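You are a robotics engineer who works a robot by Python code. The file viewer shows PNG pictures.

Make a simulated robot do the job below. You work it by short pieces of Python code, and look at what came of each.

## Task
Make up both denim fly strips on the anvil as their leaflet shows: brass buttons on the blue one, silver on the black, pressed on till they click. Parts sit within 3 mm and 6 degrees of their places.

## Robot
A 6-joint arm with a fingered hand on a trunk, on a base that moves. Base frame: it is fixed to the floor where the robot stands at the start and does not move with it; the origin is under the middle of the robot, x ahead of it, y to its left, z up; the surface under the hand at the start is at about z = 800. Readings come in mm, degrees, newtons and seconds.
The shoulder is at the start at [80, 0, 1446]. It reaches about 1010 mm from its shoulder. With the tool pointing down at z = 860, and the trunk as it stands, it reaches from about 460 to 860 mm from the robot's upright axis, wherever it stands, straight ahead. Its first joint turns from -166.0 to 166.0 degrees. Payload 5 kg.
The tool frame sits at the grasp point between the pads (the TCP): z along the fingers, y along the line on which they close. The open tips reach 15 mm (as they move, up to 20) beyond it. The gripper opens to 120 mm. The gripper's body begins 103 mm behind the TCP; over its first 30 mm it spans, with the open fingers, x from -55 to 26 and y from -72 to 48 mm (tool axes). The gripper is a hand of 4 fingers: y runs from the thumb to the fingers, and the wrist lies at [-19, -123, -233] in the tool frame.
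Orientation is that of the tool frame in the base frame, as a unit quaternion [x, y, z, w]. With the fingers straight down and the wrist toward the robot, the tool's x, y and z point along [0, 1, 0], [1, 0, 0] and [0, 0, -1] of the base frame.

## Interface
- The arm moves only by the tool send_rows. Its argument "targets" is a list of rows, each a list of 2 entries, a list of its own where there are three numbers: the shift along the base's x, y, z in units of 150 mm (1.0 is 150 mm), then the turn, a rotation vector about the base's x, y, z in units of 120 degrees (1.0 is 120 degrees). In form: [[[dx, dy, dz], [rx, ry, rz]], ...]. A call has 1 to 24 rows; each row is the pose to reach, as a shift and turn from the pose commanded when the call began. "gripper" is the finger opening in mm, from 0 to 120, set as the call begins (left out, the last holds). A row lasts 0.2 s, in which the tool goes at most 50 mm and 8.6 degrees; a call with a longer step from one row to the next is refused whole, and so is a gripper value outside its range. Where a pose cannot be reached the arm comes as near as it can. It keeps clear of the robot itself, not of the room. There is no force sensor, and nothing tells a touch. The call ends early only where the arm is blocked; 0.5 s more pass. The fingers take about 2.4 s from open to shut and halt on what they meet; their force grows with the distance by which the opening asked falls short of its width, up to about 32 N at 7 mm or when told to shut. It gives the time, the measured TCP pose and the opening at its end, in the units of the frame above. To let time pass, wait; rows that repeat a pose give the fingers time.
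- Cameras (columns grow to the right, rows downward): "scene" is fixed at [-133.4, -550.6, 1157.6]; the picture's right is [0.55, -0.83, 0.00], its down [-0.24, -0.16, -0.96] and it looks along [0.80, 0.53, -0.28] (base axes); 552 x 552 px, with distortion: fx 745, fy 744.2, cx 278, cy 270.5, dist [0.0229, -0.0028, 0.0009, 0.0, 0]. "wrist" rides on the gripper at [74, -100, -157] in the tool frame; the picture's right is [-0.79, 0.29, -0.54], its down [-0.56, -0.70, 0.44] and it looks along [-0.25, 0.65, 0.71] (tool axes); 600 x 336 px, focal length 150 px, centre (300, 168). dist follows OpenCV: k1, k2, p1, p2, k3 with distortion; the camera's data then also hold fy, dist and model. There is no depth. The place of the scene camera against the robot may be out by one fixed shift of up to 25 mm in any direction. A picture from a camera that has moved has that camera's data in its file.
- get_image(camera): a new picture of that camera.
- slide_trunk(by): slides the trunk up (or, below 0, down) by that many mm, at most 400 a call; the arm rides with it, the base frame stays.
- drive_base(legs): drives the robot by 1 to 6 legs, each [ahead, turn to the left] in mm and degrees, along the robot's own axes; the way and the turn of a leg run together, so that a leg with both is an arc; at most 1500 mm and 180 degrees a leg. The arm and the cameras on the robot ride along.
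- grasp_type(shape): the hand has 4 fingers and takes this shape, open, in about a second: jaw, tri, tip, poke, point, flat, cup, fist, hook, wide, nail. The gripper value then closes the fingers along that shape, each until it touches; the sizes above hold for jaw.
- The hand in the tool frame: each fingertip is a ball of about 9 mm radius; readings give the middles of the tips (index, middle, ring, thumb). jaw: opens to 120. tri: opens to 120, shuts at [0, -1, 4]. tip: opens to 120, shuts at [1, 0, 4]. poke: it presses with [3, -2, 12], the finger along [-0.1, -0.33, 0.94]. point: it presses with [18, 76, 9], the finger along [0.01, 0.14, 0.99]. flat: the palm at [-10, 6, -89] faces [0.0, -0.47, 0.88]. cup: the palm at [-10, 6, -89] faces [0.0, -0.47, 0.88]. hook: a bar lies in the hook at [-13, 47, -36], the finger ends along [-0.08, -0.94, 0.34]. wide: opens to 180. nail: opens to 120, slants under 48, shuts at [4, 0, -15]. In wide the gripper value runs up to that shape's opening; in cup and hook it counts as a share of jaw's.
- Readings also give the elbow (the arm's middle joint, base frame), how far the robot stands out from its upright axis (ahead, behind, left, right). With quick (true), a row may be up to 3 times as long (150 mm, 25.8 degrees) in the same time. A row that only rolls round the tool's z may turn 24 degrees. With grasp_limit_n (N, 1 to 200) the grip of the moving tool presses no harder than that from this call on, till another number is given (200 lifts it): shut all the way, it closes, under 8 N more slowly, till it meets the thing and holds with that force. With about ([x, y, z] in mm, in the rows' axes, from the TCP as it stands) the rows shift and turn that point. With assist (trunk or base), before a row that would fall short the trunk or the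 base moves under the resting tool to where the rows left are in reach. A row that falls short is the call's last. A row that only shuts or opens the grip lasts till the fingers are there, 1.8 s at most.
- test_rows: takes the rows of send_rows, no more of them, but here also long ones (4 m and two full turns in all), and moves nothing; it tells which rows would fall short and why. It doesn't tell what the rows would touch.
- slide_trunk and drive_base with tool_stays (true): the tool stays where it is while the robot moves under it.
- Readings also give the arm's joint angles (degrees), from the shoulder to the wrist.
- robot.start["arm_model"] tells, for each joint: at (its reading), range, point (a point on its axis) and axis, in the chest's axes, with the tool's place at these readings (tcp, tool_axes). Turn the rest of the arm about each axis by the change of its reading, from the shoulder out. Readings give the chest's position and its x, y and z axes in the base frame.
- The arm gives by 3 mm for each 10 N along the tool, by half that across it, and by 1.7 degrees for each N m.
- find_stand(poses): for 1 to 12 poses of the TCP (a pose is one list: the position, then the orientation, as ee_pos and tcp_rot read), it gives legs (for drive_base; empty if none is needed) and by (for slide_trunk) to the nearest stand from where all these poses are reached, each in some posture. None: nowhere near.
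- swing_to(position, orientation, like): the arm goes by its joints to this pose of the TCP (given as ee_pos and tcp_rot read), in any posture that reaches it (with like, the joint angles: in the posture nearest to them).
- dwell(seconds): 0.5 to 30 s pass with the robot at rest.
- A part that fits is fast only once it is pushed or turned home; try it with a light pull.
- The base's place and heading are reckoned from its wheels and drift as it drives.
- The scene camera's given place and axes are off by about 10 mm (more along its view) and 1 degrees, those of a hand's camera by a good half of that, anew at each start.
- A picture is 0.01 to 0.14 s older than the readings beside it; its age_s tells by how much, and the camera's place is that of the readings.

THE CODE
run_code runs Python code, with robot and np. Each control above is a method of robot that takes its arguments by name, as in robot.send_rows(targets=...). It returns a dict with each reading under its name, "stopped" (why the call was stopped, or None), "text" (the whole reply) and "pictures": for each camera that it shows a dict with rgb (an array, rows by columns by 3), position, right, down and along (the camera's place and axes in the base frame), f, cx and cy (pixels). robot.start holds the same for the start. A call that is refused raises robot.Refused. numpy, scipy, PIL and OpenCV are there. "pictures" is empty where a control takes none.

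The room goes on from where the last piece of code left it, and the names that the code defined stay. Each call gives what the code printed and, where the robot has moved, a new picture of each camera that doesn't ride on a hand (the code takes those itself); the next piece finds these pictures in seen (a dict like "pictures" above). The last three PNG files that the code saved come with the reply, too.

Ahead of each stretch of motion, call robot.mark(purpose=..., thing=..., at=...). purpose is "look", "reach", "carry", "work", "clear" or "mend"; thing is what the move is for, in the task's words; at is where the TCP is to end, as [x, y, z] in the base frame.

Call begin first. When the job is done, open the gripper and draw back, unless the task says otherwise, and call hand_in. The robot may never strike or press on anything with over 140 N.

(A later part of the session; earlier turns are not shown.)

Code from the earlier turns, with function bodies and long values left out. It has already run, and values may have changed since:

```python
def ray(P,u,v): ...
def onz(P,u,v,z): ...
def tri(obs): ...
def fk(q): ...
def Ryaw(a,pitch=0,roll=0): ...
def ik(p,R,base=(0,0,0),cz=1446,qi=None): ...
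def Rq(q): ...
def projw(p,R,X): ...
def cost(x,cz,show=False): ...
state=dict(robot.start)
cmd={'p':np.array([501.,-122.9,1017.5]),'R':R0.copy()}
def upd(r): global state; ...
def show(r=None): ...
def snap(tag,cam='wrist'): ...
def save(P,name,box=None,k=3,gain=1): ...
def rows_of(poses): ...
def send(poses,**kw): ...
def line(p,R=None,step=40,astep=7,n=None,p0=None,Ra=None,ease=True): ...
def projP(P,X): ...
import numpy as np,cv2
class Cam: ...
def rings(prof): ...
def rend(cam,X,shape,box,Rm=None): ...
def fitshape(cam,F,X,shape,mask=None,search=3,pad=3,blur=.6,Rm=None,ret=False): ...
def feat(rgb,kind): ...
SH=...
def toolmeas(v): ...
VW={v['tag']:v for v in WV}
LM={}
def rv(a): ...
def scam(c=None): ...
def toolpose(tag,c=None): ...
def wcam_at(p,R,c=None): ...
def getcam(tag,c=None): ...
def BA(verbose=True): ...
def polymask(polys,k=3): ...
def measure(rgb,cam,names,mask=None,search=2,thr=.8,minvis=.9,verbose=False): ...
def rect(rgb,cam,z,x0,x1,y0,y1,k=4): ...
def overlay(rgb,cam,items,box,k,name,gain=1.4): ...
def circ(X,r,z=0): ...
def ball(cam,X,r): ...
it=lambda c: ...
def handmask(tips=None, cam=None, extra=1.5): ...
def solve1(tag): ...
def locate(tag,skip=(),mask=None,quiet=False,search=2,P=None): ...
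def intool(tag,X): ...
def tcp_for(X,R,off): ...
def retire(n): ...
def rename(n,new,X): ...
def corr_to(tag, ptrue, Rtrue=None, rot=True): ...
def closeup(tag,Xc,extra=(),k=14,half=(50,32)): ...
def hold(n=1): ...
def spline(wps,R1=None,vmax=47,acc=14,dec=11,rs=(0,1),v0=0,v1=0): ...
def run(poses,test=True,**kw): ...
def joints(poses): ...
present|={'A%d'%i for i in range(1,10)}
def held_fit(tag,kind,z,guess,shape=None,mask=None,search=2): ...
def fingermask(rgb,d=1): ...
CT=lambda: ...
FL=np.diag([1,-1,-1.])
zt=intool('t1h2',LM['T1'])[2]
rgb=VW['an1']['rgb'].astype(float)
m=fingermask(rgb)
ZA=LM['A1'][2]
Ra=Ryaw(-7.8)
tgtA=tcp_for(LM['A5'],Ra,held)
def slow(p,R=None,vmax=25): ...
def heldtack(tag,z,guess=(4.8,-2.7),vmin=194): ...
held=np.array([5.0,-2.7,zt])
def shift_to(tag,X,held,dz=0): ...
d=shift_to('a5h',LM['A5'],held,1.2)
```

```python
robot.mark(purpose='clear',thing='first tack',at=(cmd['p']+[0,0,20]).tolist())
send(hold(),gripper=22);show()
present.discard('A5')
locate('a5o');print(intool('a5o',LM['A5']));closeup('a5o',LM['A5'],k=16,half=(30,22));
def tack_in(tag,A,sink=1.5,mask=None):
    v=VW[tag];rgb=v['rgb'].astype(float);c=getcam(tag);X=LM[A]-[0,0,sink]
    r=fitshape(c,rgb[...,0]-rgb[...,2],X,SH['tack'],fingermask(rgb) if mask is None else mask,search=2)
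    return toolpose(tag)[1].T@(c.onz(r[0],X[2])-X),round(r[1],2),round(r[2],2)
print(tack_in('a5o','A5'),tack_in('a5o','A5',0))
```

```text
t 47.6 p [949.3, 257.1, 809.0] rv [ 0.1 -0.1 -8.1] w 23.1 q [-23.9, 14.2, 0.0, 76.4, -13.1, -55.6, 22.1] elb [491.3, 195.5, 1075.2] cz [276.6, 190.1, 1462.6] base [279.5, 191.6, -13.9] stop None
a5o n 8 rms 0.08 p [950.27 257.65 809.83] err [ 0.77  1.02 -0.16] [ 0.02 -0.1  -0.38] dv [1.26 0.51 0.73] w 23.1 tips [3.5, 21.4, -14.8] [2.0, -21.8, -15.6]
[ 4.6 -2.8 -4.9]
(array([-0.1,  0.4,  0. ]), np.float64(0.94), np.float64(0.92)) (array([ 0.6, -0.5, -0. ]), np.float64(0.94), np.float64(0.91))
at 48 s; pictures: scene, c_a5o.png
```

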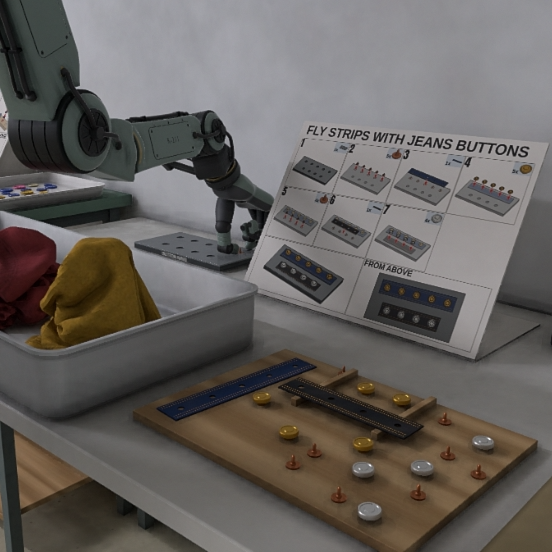

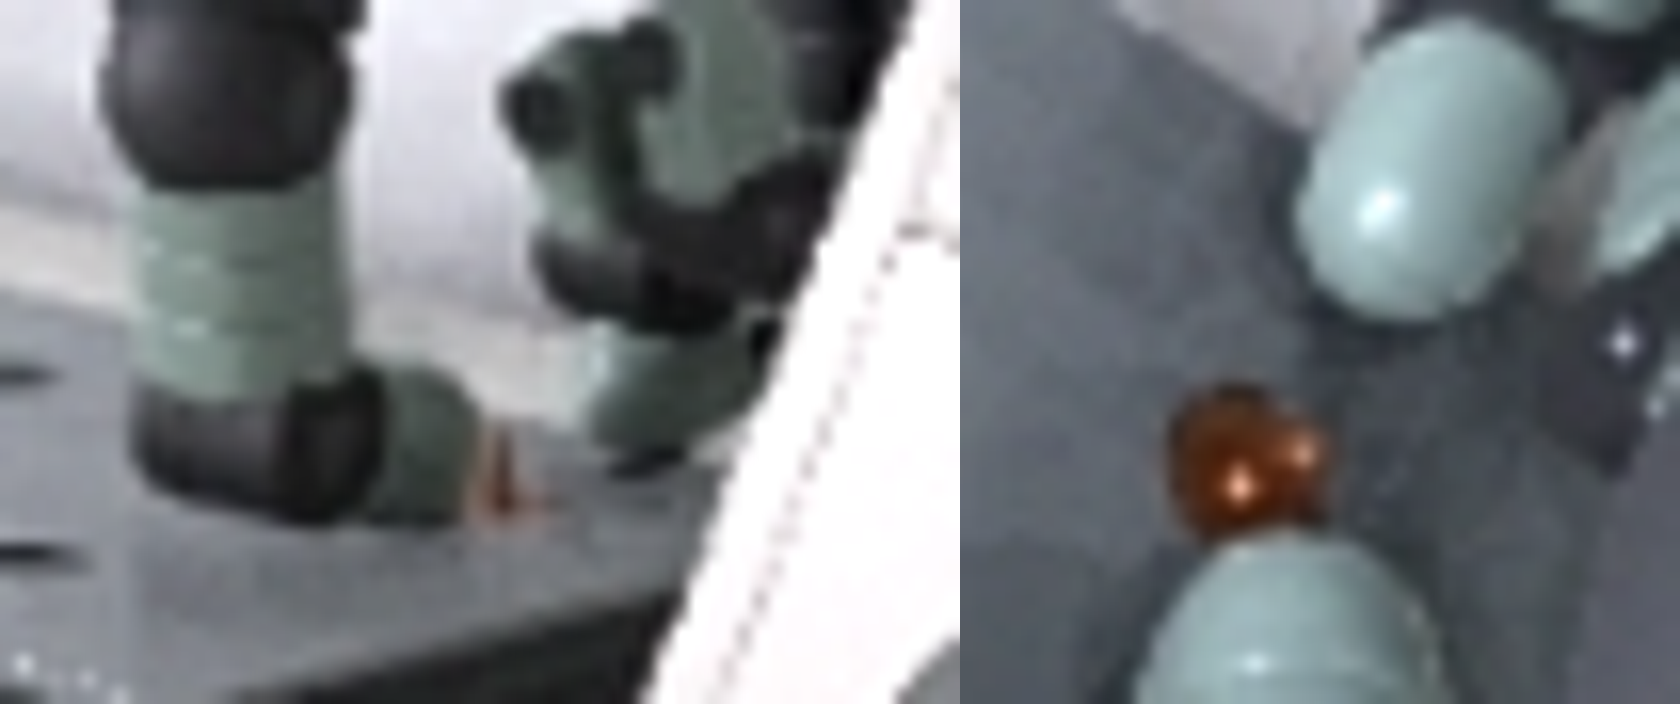

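```python
def segd(P,a,b):
    a=np.array(a,float);b=np.array(b,float);t=np.clip((P-a)@(b-a)/((b-a)@(b-a)),0,1);return np.linalg.norm(P-a-np.outer(t,b-a),axis=1)
railL=np.array([[589,-173.2],[482.1,-158]]);railR=np.array([[573,-277.4],[466.1,-261.2]])
blackon=True
def obstacles(excl):
    P=[];r=[]
    for n in present:
        if n[0] in 'TGV' and n not in excl: P.append(LM[n][:2]);r.append(6.5 if n[0]=='T' else 9.5)
    for ra in(railL,railR):
        for t in np.linspace(0,1,40): P.append(ra[0]+(ra[1]-ra[0])*t);r.append(3.5)
    if blackon:
        for t in np.linspace(0,1,40): P.append(LM['K1'][:2]+(LM['K4']-LM['K1'])[:2]*t);r.append(19)
    return np.array(P),np.array(r)
def clear(n,yaw,w=22,excl=()):
    P,r=obstacles({n,*excl});R=Ryaw(yaw)[:2,:2];Q=(P-LM[n][:2])@R+[4,0];h=w/2+10
    return min((segd(Q,(3,-12),(9,-h-22))-r-11.5).min(),(segd(Q,(4,12),(3,h+20))-r-10).min())
ys=np.arange(-120,31,10);print('    ',ys)
for n in sorted(present):
    if n[0] in 'TGV': print(n,np.array([clear(n,y,22 if n[0]=='T' else 28) for y in ys]).round().astype(int))
```

```text
[-120 -110 -100  -90  -80  -70  -60  -50  -40  -30  -20  -10    0   10   20   30]
G2 [ -7 -14 -12  -6   0   6  11  16  14  10   8   7   7   9   3  -5]
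G3 [ -4   4   1   1   4   5  -2 -10 -17 -16 -23 -25 -25 -23 -20 -18]
G4 [-15 -14 -15 -16 -15 -14 -14 -12 -12 -17 -20 -21 -22 -21 -18 -14]
G5 [-13 -12 -13 -20 -14 -13 -13 -13  -9 -14 -17 -19 -19 -18 -15 -15]
G6 [ 16  13   9   3  -3  -9 -13 -17 -22 -25 -20 -13  -5   2   8  13]
T2 [ -9 -15 -20 -13  -7  -1  -6 -12 -12  -7 -10 -15 -16 -10  -5  -1]
T3 [ -6   2   7  10   5   3   4   3  -1  -6 -10 -16 -12  -7  -2  -6]
T4 [-11 -17 -16  -9  -4   2   6  10   9   3  -4 -11 -17 -13  -6   1]
T5 [  1   3  -4  -9 -10  -5   2   8   5  -1  -6  -7  -7 -13 -19 -13]
T6 [-10 -16 -13  -7   0  -3 -10 -13 -10  -3   5   4  -3  -8  -9  -5]
T7 [-11 -15 -15 -15 -12  -5   0  -6 -13 -19 -12 -16 -18 -11  -3   4]
T8 [-14 -14 -15 -15 -14 -15 -14 -15 -11 -12 -13 -10  -4   3   1  -6]
T9 [-13 -12 -12 -13 -13 -13 -12 -10  -8  -5  -3  -4  -6 -12 -15 -15]
V1 [  0   1  -6  -9  -4   0  -6  -9  -6   0   0  -6 -14 -15 -13 -18]
V2 [ -2   3  -1  -4  -1  -2  -8 -12 -12  -6  -8 -16 -10 -10 -16 -14]
V3 [ -6  -6  -1   6   8   6   4  -2  -9 -16 -13  -6   0  -7 -13 -10]
V4 [ -8 -13 -16 -10  -4   2   7  11   6   0  -4  -1   4  10   4   1]
at 48 s; pictures: none, as the robot has not moved
```

```python
ZB=float(np.mean([LM[n][2] for n in LM if n[0]=='T']));print(ZB,ZA)
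VIA=[(600,-112,893),(714,20,900),(786,220,895)]
def route_to_board(p,R,lift=0,**kw):
    c=cmd['p'];w_=[c+[0,0,lift]] if lift else []
    w_+=[np.array([c[0]-45,c[1]-12,max(c[2]+lift+15,858)])]+[np.array(v) for v in VIA[::-1]]
    if p[0]>520: w_[-1]=np.array([640,-95,893])
    u=w_[-1][:2]-p[:2];u/=np.linalg.norm(u)
    w_+=[p+[*(u*30),24],p]
    return spline(w_,R,vmax=49,acc=16,dec=10,rs=(.3,.93),**kw)
def route_to_anvil(p,R,**kw):
    c=cmd['p'];w_=[np.array(v) for v in VIA]
    if c[0]>520: w_[0]=np.array([640,-95,893])
    w_+=[p+[-30,-14,26],p]
    return spline(w_,R,vmax=49,acc=18,dec=10,rs=(.03,.7),**kw)
def recheck(n,rgb=None):
    rgb=snap('chk','scene')['rgb'] if rgb is None else rgb
    o=measure(rgb,scam(),[n],search=3,thr=.7)
    if n not in o: print('!!',n,'not seen in its place');return None
    e=np.array(o[n][:2])-scam().proj(LM[n]);print(n,'scene offset px',e.round(2).tolist());return e
PIN=np.array([4.,.6,-4.9])
def hover_pick(n,yaw,off=PIN,h=14,lift=0,gripper=22,what='tack'):
    R=Ryaw(yaw);X=LM[n].copy();t=tcp_for(X,R,off)
    robot.mark(purpose='reach',thing=what,at=t.tolist())
    ps_=route_to_board(t+[0,0,h],R,lift);print(len(ps_),'rows')
    run(ps_,gripper=gripper);locate(n+'h');print(n,'in tool',intool(n+'h',LM[n]))
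send(line(cmd['p']+[0,0,18],n=3));locate('a5u');print(tack_in('a5u','A5'));closeup('a5u',LM['A5'],k=16,half=(30,22))
recheck('T3')
hover_pick('T3',-55,what='second tack');show();closeup('T3h',LM['T3'],k=12);
```

```text
809.8464030228017 814.7233093046017
a5u n 8 rms 0.10 p [950.45 257.58 828.68] err [0.95 0.95 0.68] [ 0.   -0.25 -0.35] dv [0.27 0.09 0.45] w 23.1 tips [3.5, 21.4, -14.8] [3.0, -21.4, -15.9]
(array([0.7, 0.2, 0. ]), np.float64(0.96), np.float64(0.98))
T3 scene offset px [-0.01, -0.01]
22 rows
T3h n 15 rms 0.15 p [ 374.53 -225.46  822.4 ] err [-0.89 -1.62  3.4 ] [-0.08 -0.04  0.12] dv [ 0.35 -0.33  0.01] w 23.1 tips [3.5, 21.4, -14.8] [3.0, -21.4, -15.9]
T3 in tool [ 5.7 -0.2 12.5]
t 53.2 p [373.7, -225.4, 821.8] rv [ -0.1  -0.3 -54.8] w 23.1 q [88.5, -9.3, 0.0, 105.9, 28.1, -71.8, -50.5] elb [359.9, 199.6, 1055.2] cz [276.4, 189.6, 1462.6] base [279.5, 191.6, -13.9] stop None
at 53 s; pictures: scene, c_a5u.png, c_T3h.png
```

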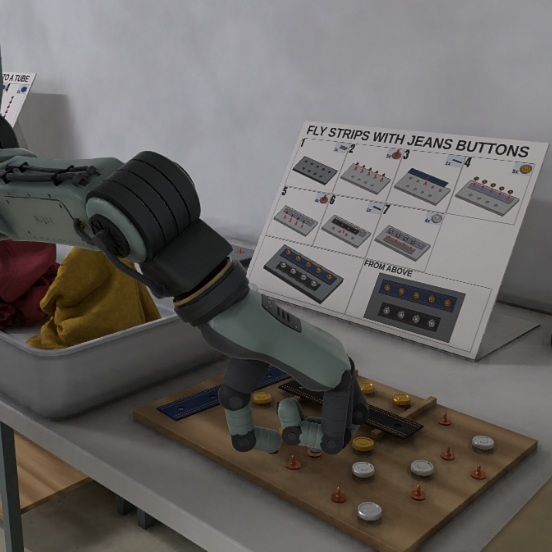

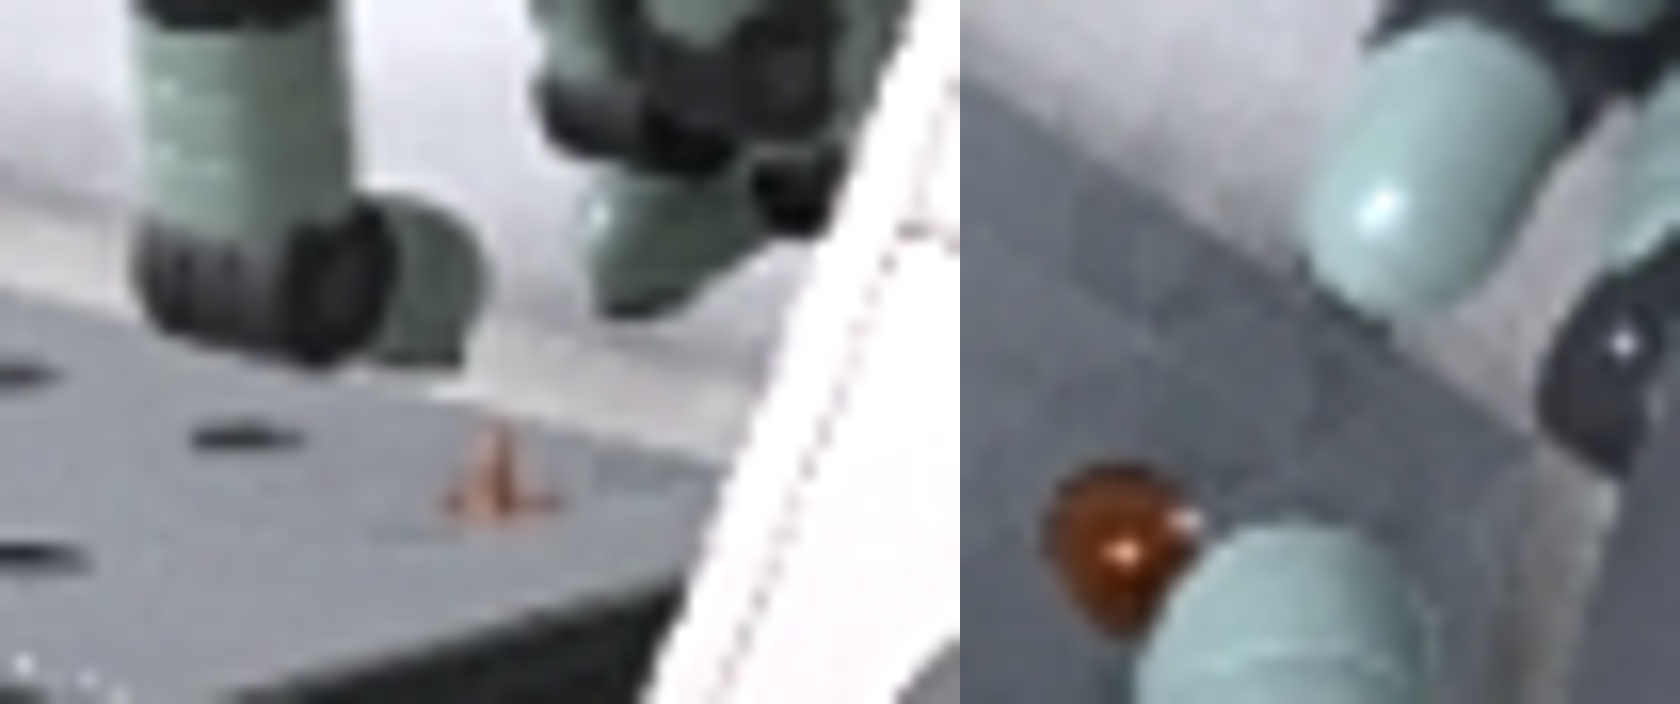

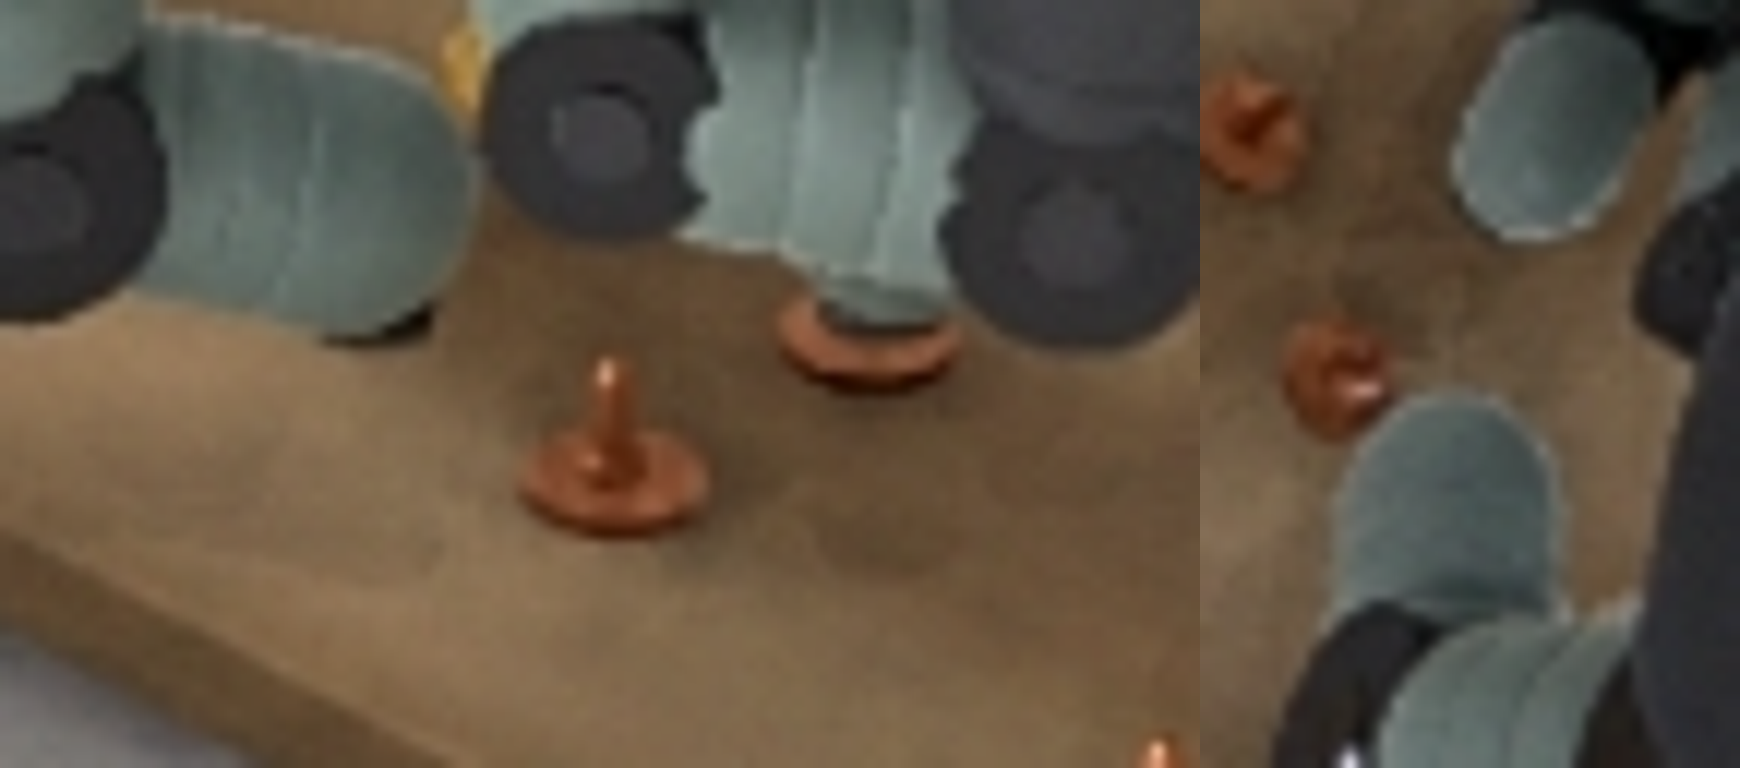

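```python
ETYP={'board':np.array([.8,0,.6]),'anvil':np.array([.75,.8,0.])}
cnt=[0]
def newtag(s): cnt[0]+=1;return '%s_%d'%(s,cnt[0])
def settle(X,off,tag,zone,skip=(),tol=(.7,.9,.45),first=True,maxit=3,n0=3,quiet=False,Rt=None):
    # bring world point X to tool point off, by pictures
    for it in range(maxit):
        v=VW[tag];e=intool(tag,X)-off
        if not(first and it==0) and np.all(np.abs(e)<=tol): break
        d=shift_to(tag,X,off)
        if first and it==0:
            d=d+.65*(v['err']-ETYP[zone]);p=cmd['p']+d
            ps_=line(p+[0,0,min(3,abs(d[2])*.3)],Rt,n=n0-1,ease=False)+[(p,cmd['R'] if Rt is None else Rt)]
        else: ps_=line(cmd['p']+d*.85,n=2,ease=False)
        send(ps_);tag=newtag('s');locate(tag,skip=skip,quiet=quiet);print('   off by',(intool(tag,X)-off).round(2).tolist())
    return tag
tg=settle(LM['T3'],PIN,'T3h','board');closeup(tg,LM['T3'],k=12);
```

```text
s_1 n 15 rms 0.20 p [ 375.09 -223.71  804.67] err [-0.12 -0.42  1.25] [-0.01 -0.03  0.09] dv [-0.22 -0.04  0.16] w 23.1 tips [3.5, 21.4, -14.8] [3.0, -21.4, -15.9]
   off by [0.19, 0.31, -0.33]
at 54 s; pictures: scene, c_s_1.png
```

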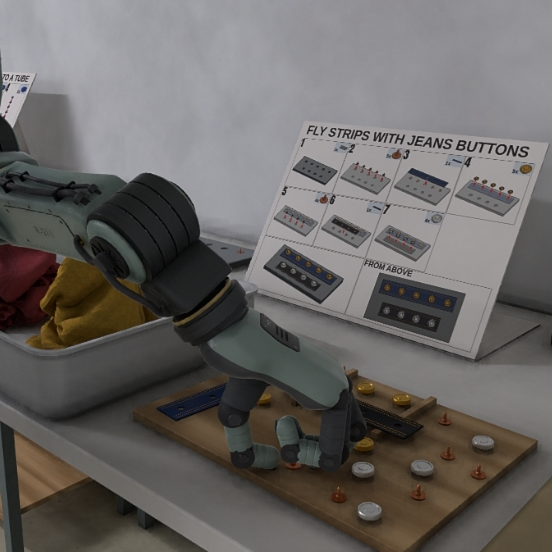

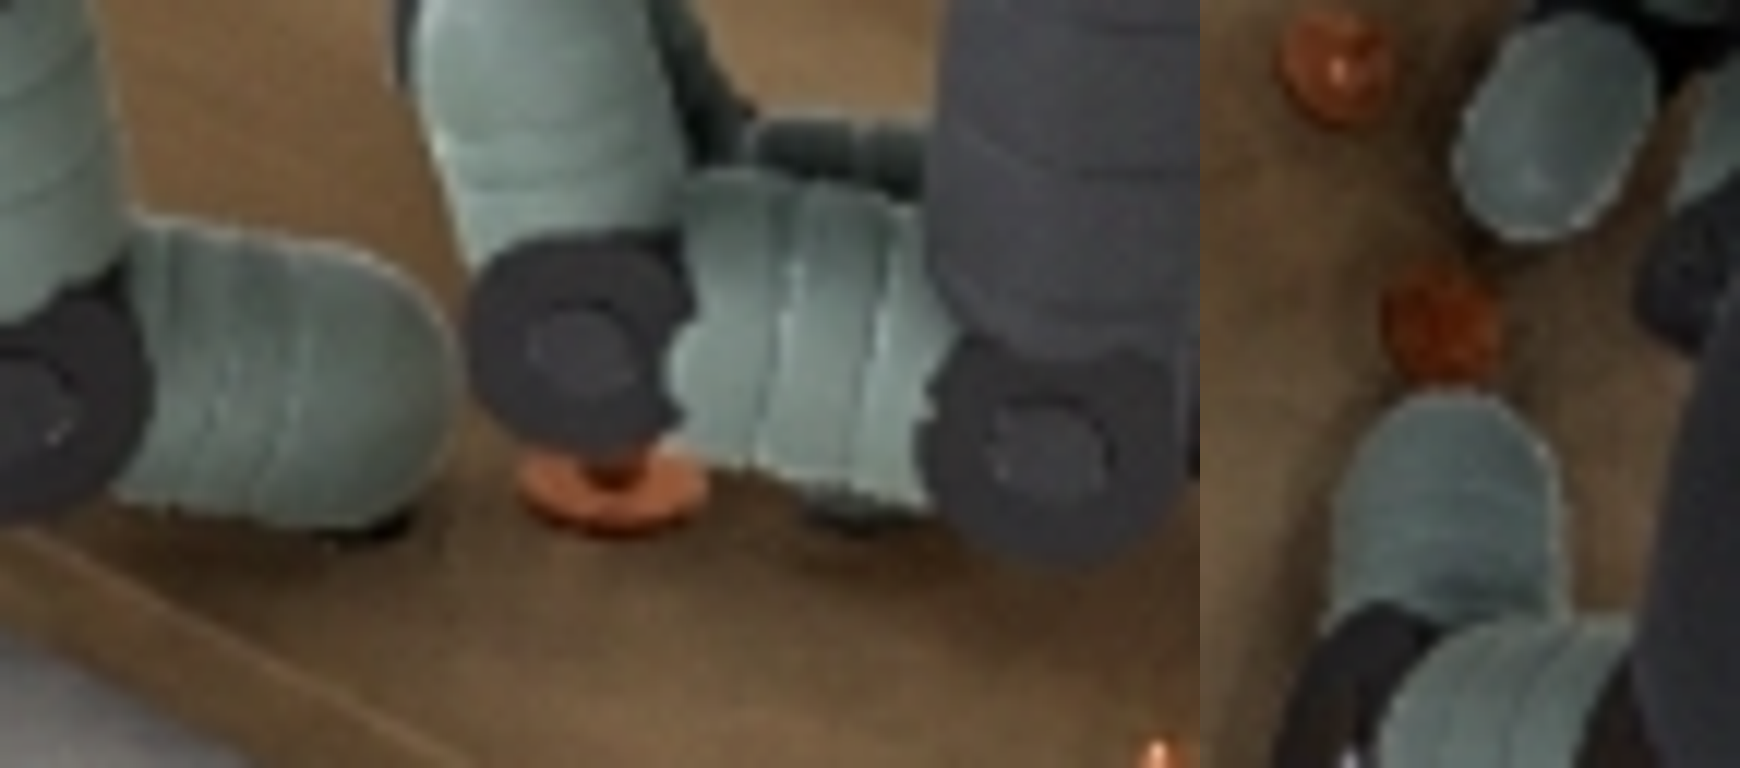

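```python
send(hold(2),gripper=0,grasp_limit_n=5);show()
tg=newtag('g');locate(tg,skip=['T3']);print(intool(tg,LM['T3']));closeup(tg,LM['T3'],k=12);
```

```text
t 56.0 p [375.1, -221.9, 805.9] rv [ -0.1  -0.3 -54.8] w 3.4 q [88.4, -9.5, 0.0, 103.2, 28.5, -69.2, -51.8] elb [360.6, 201.4, 1054.4] cz [276.4, 189.9, 1462.6] base [279.5, 191.6, -13.9] stop None
g_2 n 12 rms 0.18 p [ 375.22 -223.7   805.54] err [ 0.01 -0.41  2.11] [-0.11  0.07  0.01] dv [ 0.14 -1.03 -0.01] w 3.4 tips [4.3, 9.9, -13.9] [3.0, -16.3, -16.2]
[ 4.1  0.8 -4.4]
at 56 s; pictures: scene, c_g_2.png
```

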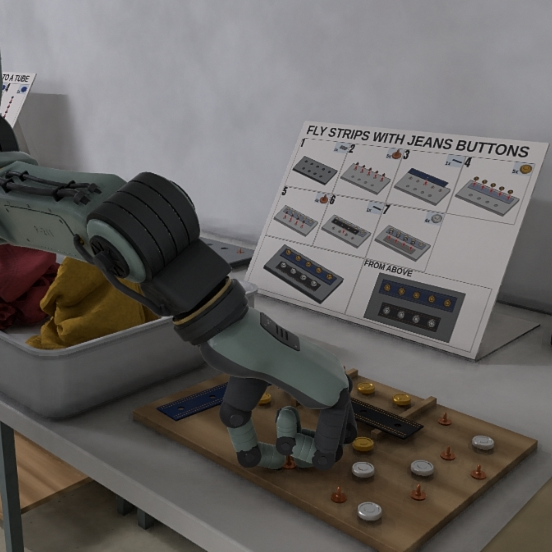

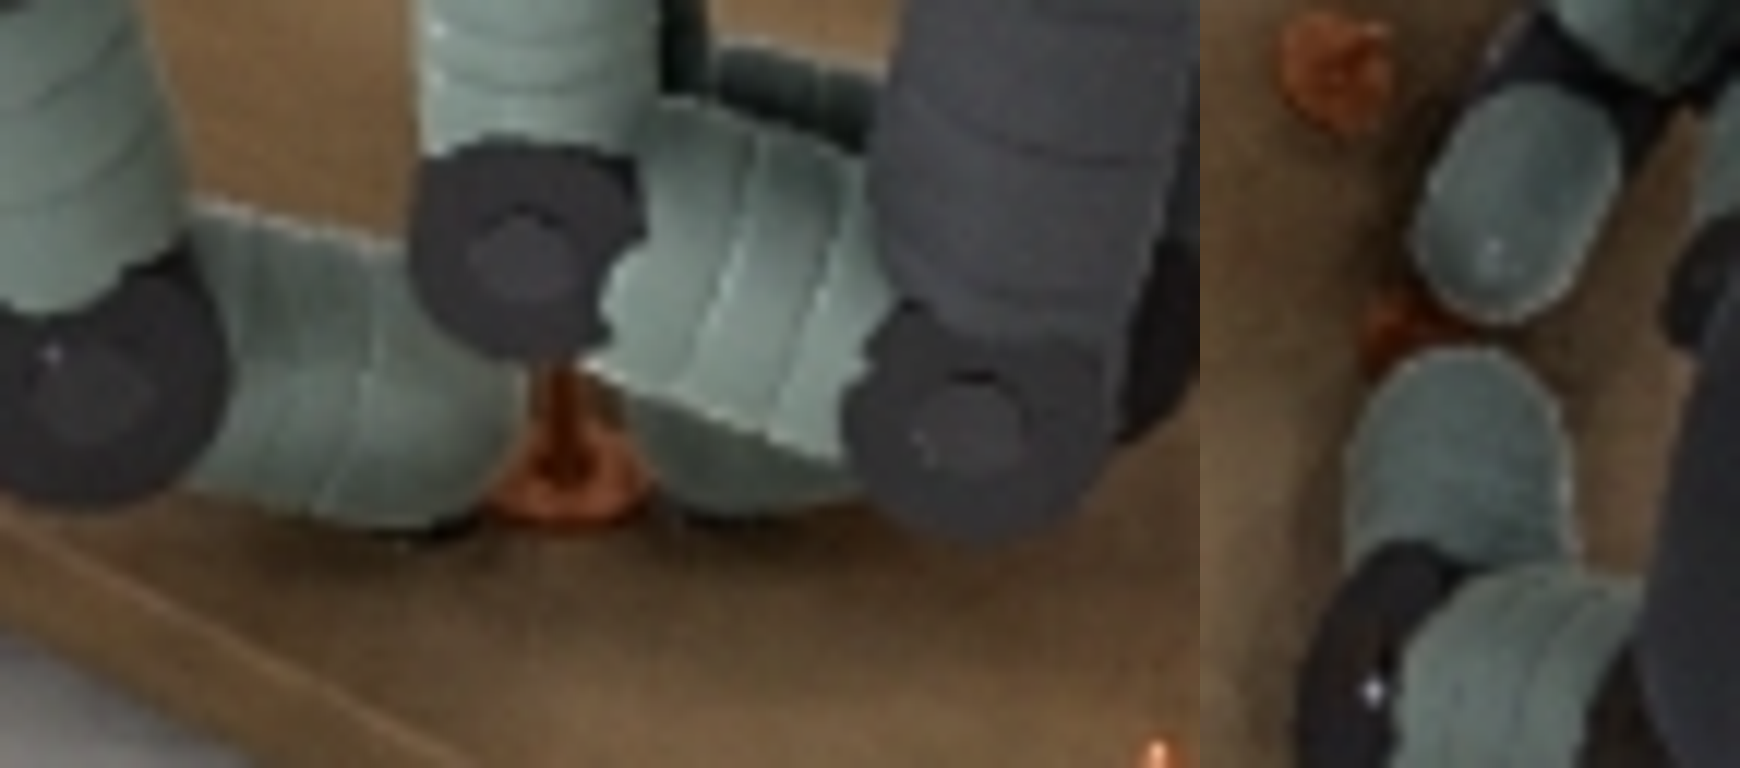

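```python
def lift_and_carry(n,A,zt,held0,h=20,what='tack',R=None,up=24):
    R=Ra if R is None else R
    retire(n);t=tcp_for(LM[A],R,[held0[0],held0[1],zt])
    robot.mark(purpose='carry',thing=what,at=t.tolist())
    send(line(cmd['p']+[0,0,up],n=3,ease=False));w0=state['width'];tg=newtag('l');p,R_=locate(tg,quiet=True)
    print('lifted; width',w0,state['fingertips'][0],state['fingertips'][3]);closeup(tg,p+R_@[4,0,-5],k=12)
    return t,tg
zt=intool(tg,LM['T3'])[2]
t,tg=lift_and_carry('T3','A4',zt,(5.2,-3),what='second tack to the anvil')
assert 2<state['width']<8
ps_=route_to_anvil(t+[0,0,20],Ra);print(len(ps_));run(ps_);show()
tg=newtag('h');locate(tg);print(intool(tg,LM['A4']),heldtack(tg,zt));closeup(tg,LM['A4'],k=16,half=(30,22));
```

```text
lifted; width 3.4 [4.3, 9.9, -13.9] [3.0, -16.3, -16.2]
22
t 61.7 p [958.3, 300.0, 830.4] rv [-0.1 -0.1 -7.9] w 3.4 q [-28.6, 16.7, 0.0, 76.5, -15.8, -59.2, 26.5] elb [502.6, 209.1, 1083.1] cz [276.7, 190.1, 1462.6] base [279.4, 191.6, -13.9] stop None
h_4 n 7 rms 0.06 p [958.76 299.79 831.16] err [2.48 0.94 0.84] [-0.14 -0.1  -0.1 ] dv [-0.32 -0.36 -0.26] w 3.4 tips [4.3, 9.9, -13.9] [3.7, -14.9, -15.8]
[ 4.  -5.4 16.4] (array([ 4.8, -2.5, -4.4]), np.float64(0.9130504733301428))
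at 62 s; pictures: scene, c_l_3.png, c_h_4.png
```

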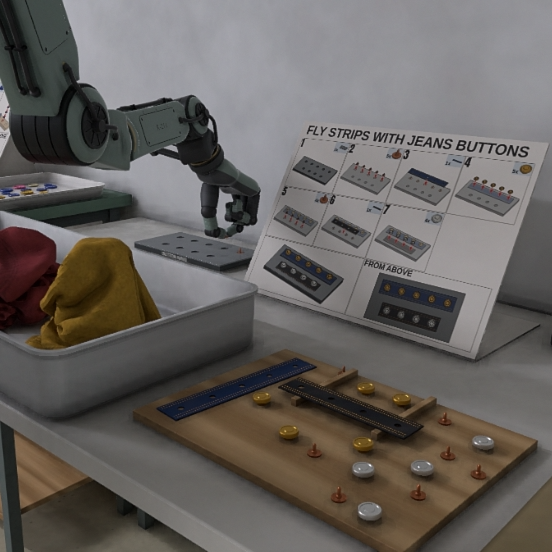

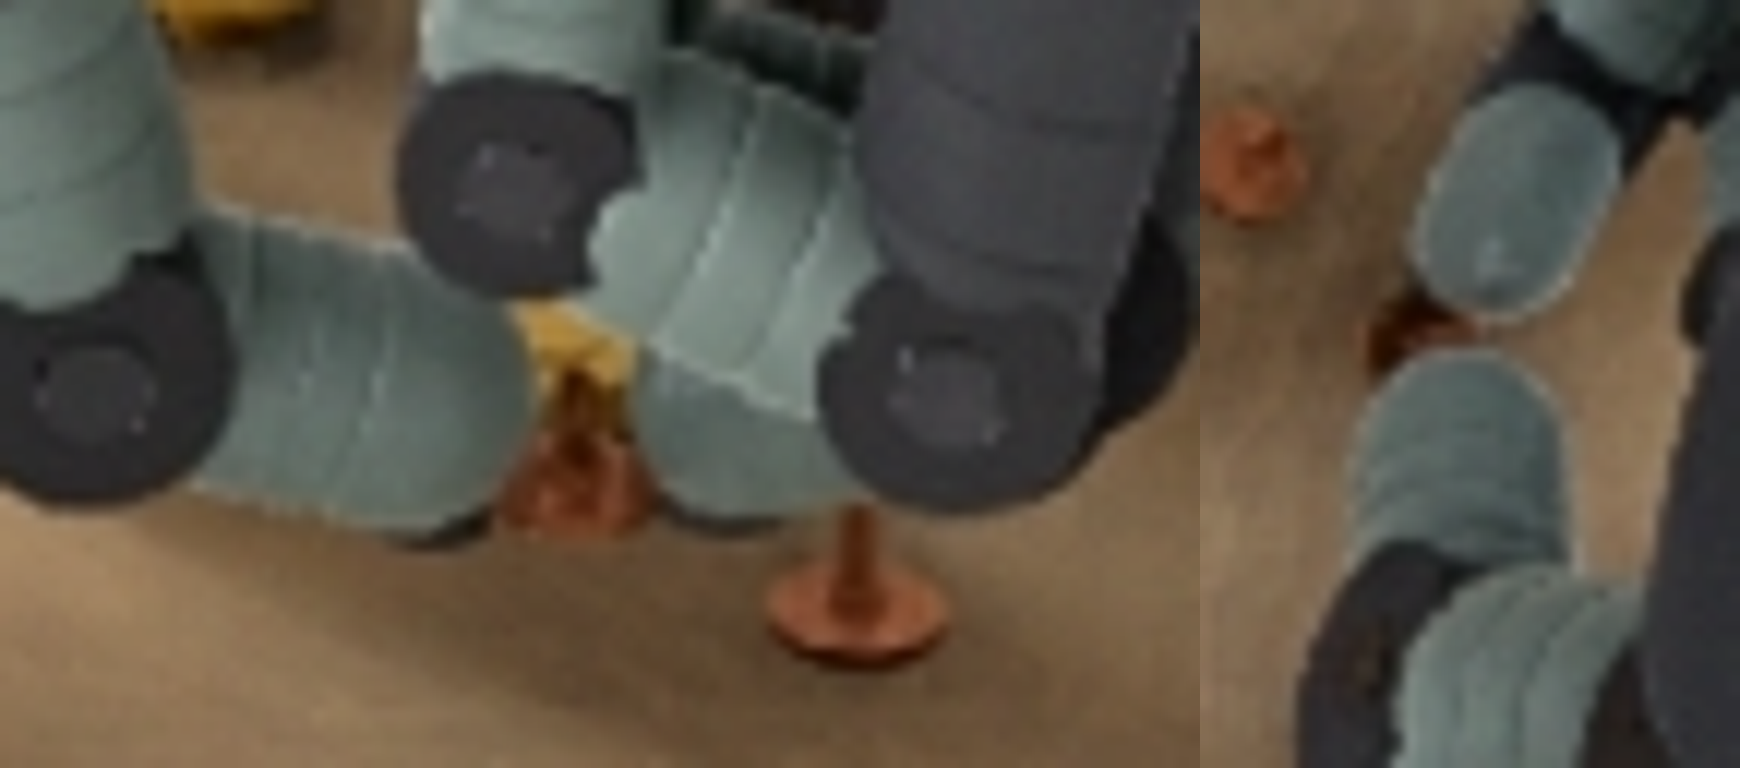

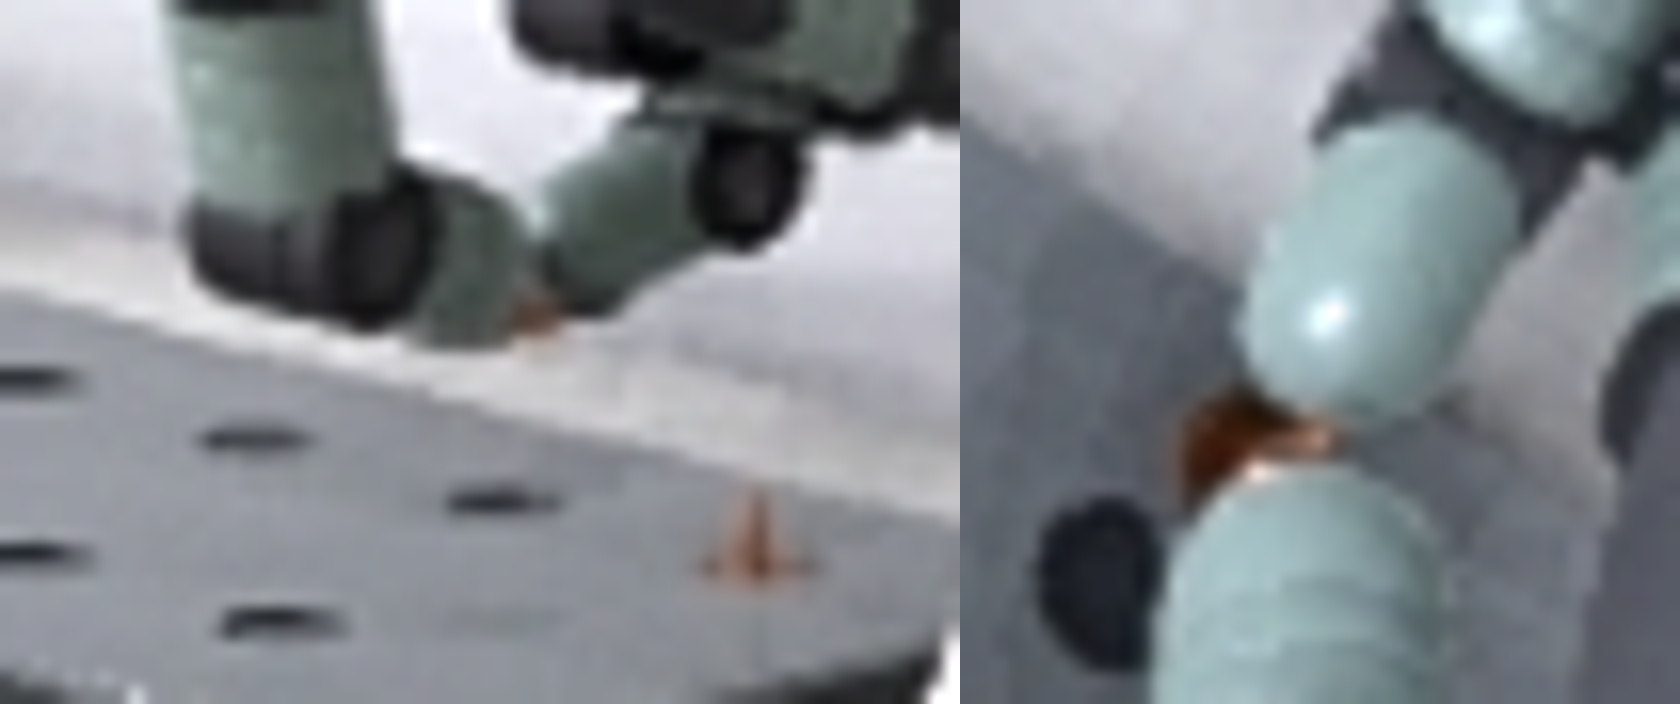

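```python
h_=heldtack(tg,-5.0)[0];print(h_)
tg=settle(LM['A4'],np.array([h_[0],h_[1]+.15,-4.5]),tg,'anvil',skip=['A4'],tol=(.5,.5,.6));closeup(tg,LM['A4'],k=16,half=(30,22));
```

```text
[ 5. -3. -5.]
s_5 n 7 rms 0.09 p [957.62 299.22 810.32] err [2.87 1.06 0.39] [-0.05 -0.21 -0.13] dv [0.02 0.37 0.  ] w 3.4 tips [4.3, 9.9, -13.9] [3.7, -14.9, -15.8]
   off by [-0.41, -1.47, 0.1]
s_6 n 6 rms 0.07 p [955.24 298.78 810.45] err [1.78 0.79 0.62] [-0.09 -0.24 -0.16] dv [ 0.36  1.25 -0.44] w 3.4 tips [4.3, 9.9, -13.9] [3.7, -14.9, -15.8]
   off by [0.35, 0.82, 0.24]
s_7 n 6 rms 0.09 p [955.22 298.86 810.55] err [1.03 0.69 0.92] [-0.1  -0.23 -0.15] dv [ 0.3   1.24 -0.29] w 3.5 tips [4.3, 9.9, -13.9] [4.0, -15.4, -15.8]
   off by [0.26, 0.85, 0.34]
at 64 s; pictures: scene, c_s_7.png
```

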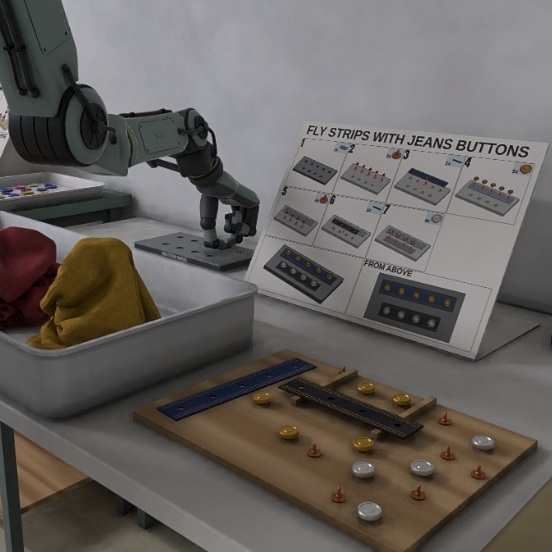

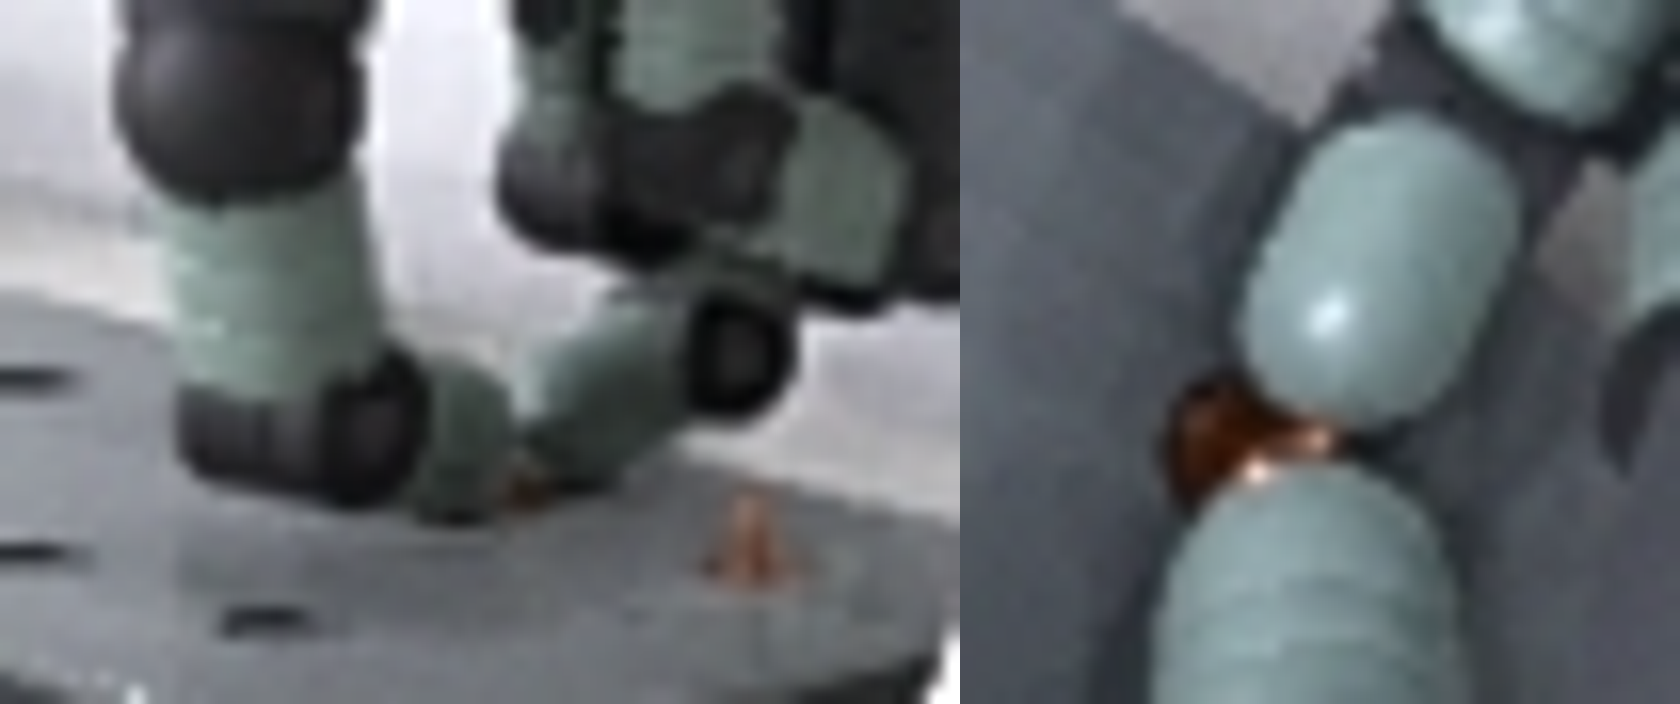

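```python
off=np.array([h_[0],h_[1]+.15,-4.5])
send(line(cmd['p']+Ra@[.15,.75,0],n=2,ease=False));tg=newtag('s');locate(tg,skip=['A4']);print((intool(tg,LM['A4'])-off).round(2).tolist());closeup(tg,LM['A4'],k=16,half=(30,22));
```

```text
s_8 n 6 rms 0.09 p [955.43 298.92 810.56] err [0.47 0.69 0.92] [-0.08 -0.24 -0.16] dv [ 0.31  1.24 -0.34] w 5.0 tips [5.5, 9.8, -14.8] [4.0, -15.4, -15.8]
[0.18, 0.65, 0.34]
at 64 s; pictures: scene, c_s_8.png
```

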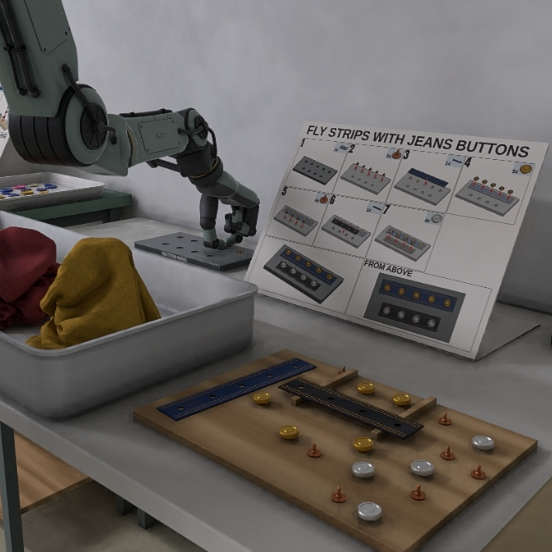

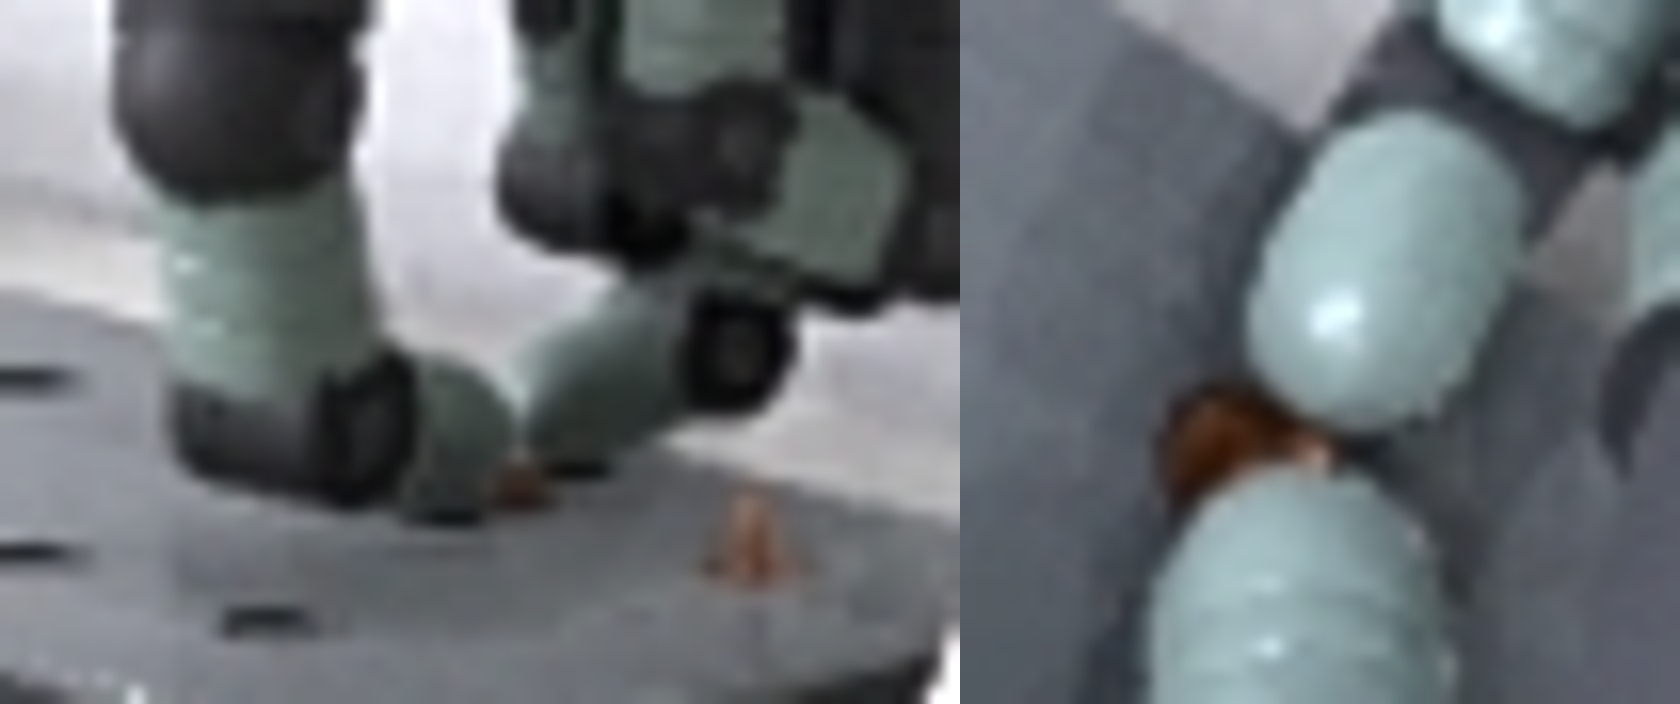

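```python
def release(A,what='tack',w=22,up=18):
    robot.mark(purpose='clear',thing=what,at=(cmd['p']+[0,0,up]).tolist())
    send(hold(),gripper=w);present.discard(A)
    tg=newtag('o');locate(tg,quiet=True);print('after opening',tack_in(tg,A));closeup(tg,LM[A],k=16,half=(30,22));return tg
tg=release('A4','second tack')
```

```text
after opening (array([-0.6, -0.1,  0. ]), np.float64(0.91), np.float64(0.89))
at 66 s; pictures: scene, c_o_9.png
```

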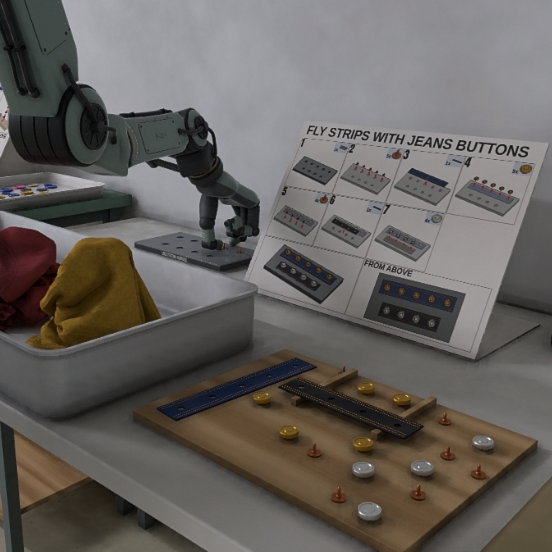

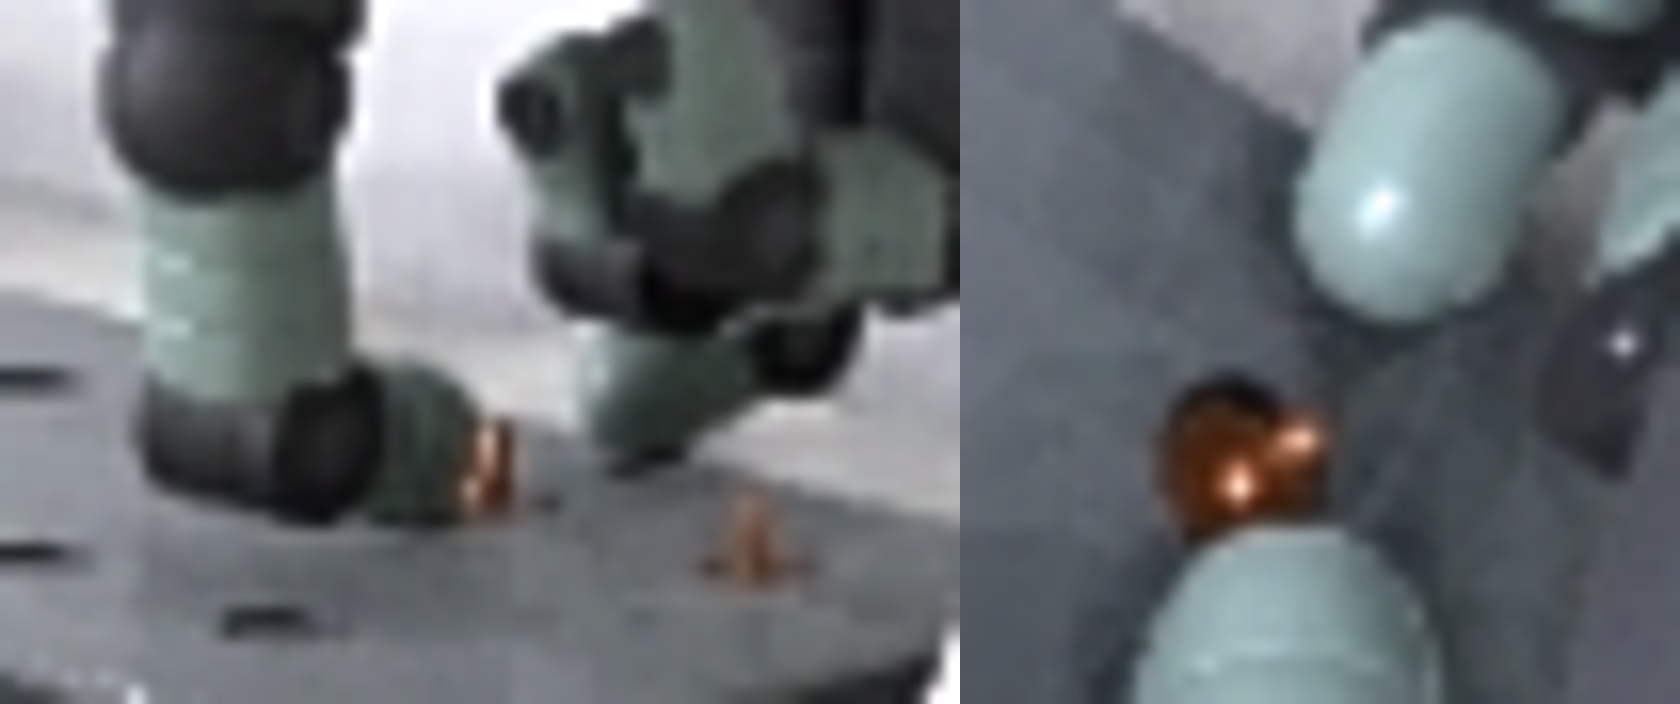

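```python
robot.mark(purpose='mend',thing='second tack, resting on the rim of its pocket',at=(cmd['p']+Ra@[0,6,0]).tolist())
print(intool(tg,LM['A4']),state['fingertips'])
send(line(cmd['p']+Ra@[0,6,0],n=4));tg=newtag('n');locate(tg);print(intool(tg,LM['A4']),tack_in(tg,'A4'));closeup(tg,LM['A4'],k=16,half=(30,22));
```

```text
[ 5.3 -2.  -4.3] [[3.9, 20.0, -14.9], [-12.0, -3.8, -55.7], [-33.0, -8.8, -66.3], [2.3, -21.0, -16.2]]
n_10 n 7 rms 0.07 p [962.23 298.79 811.24] err [1.33 1.38 1.6 ] [-0.05 -0.18 -0.17] dv [-0.12  1.51  0.54] w 22.8 tips [3.9, 20.0, -14.9] [2.3, -21.0, -16.2]
[ 4.4 -8.9 -3.5] (array([0.8, 0.7, 0. ]), np.float64(0.92), np.float64(0.62))
at 67 s; pictures: scene, c_n_10.png
```

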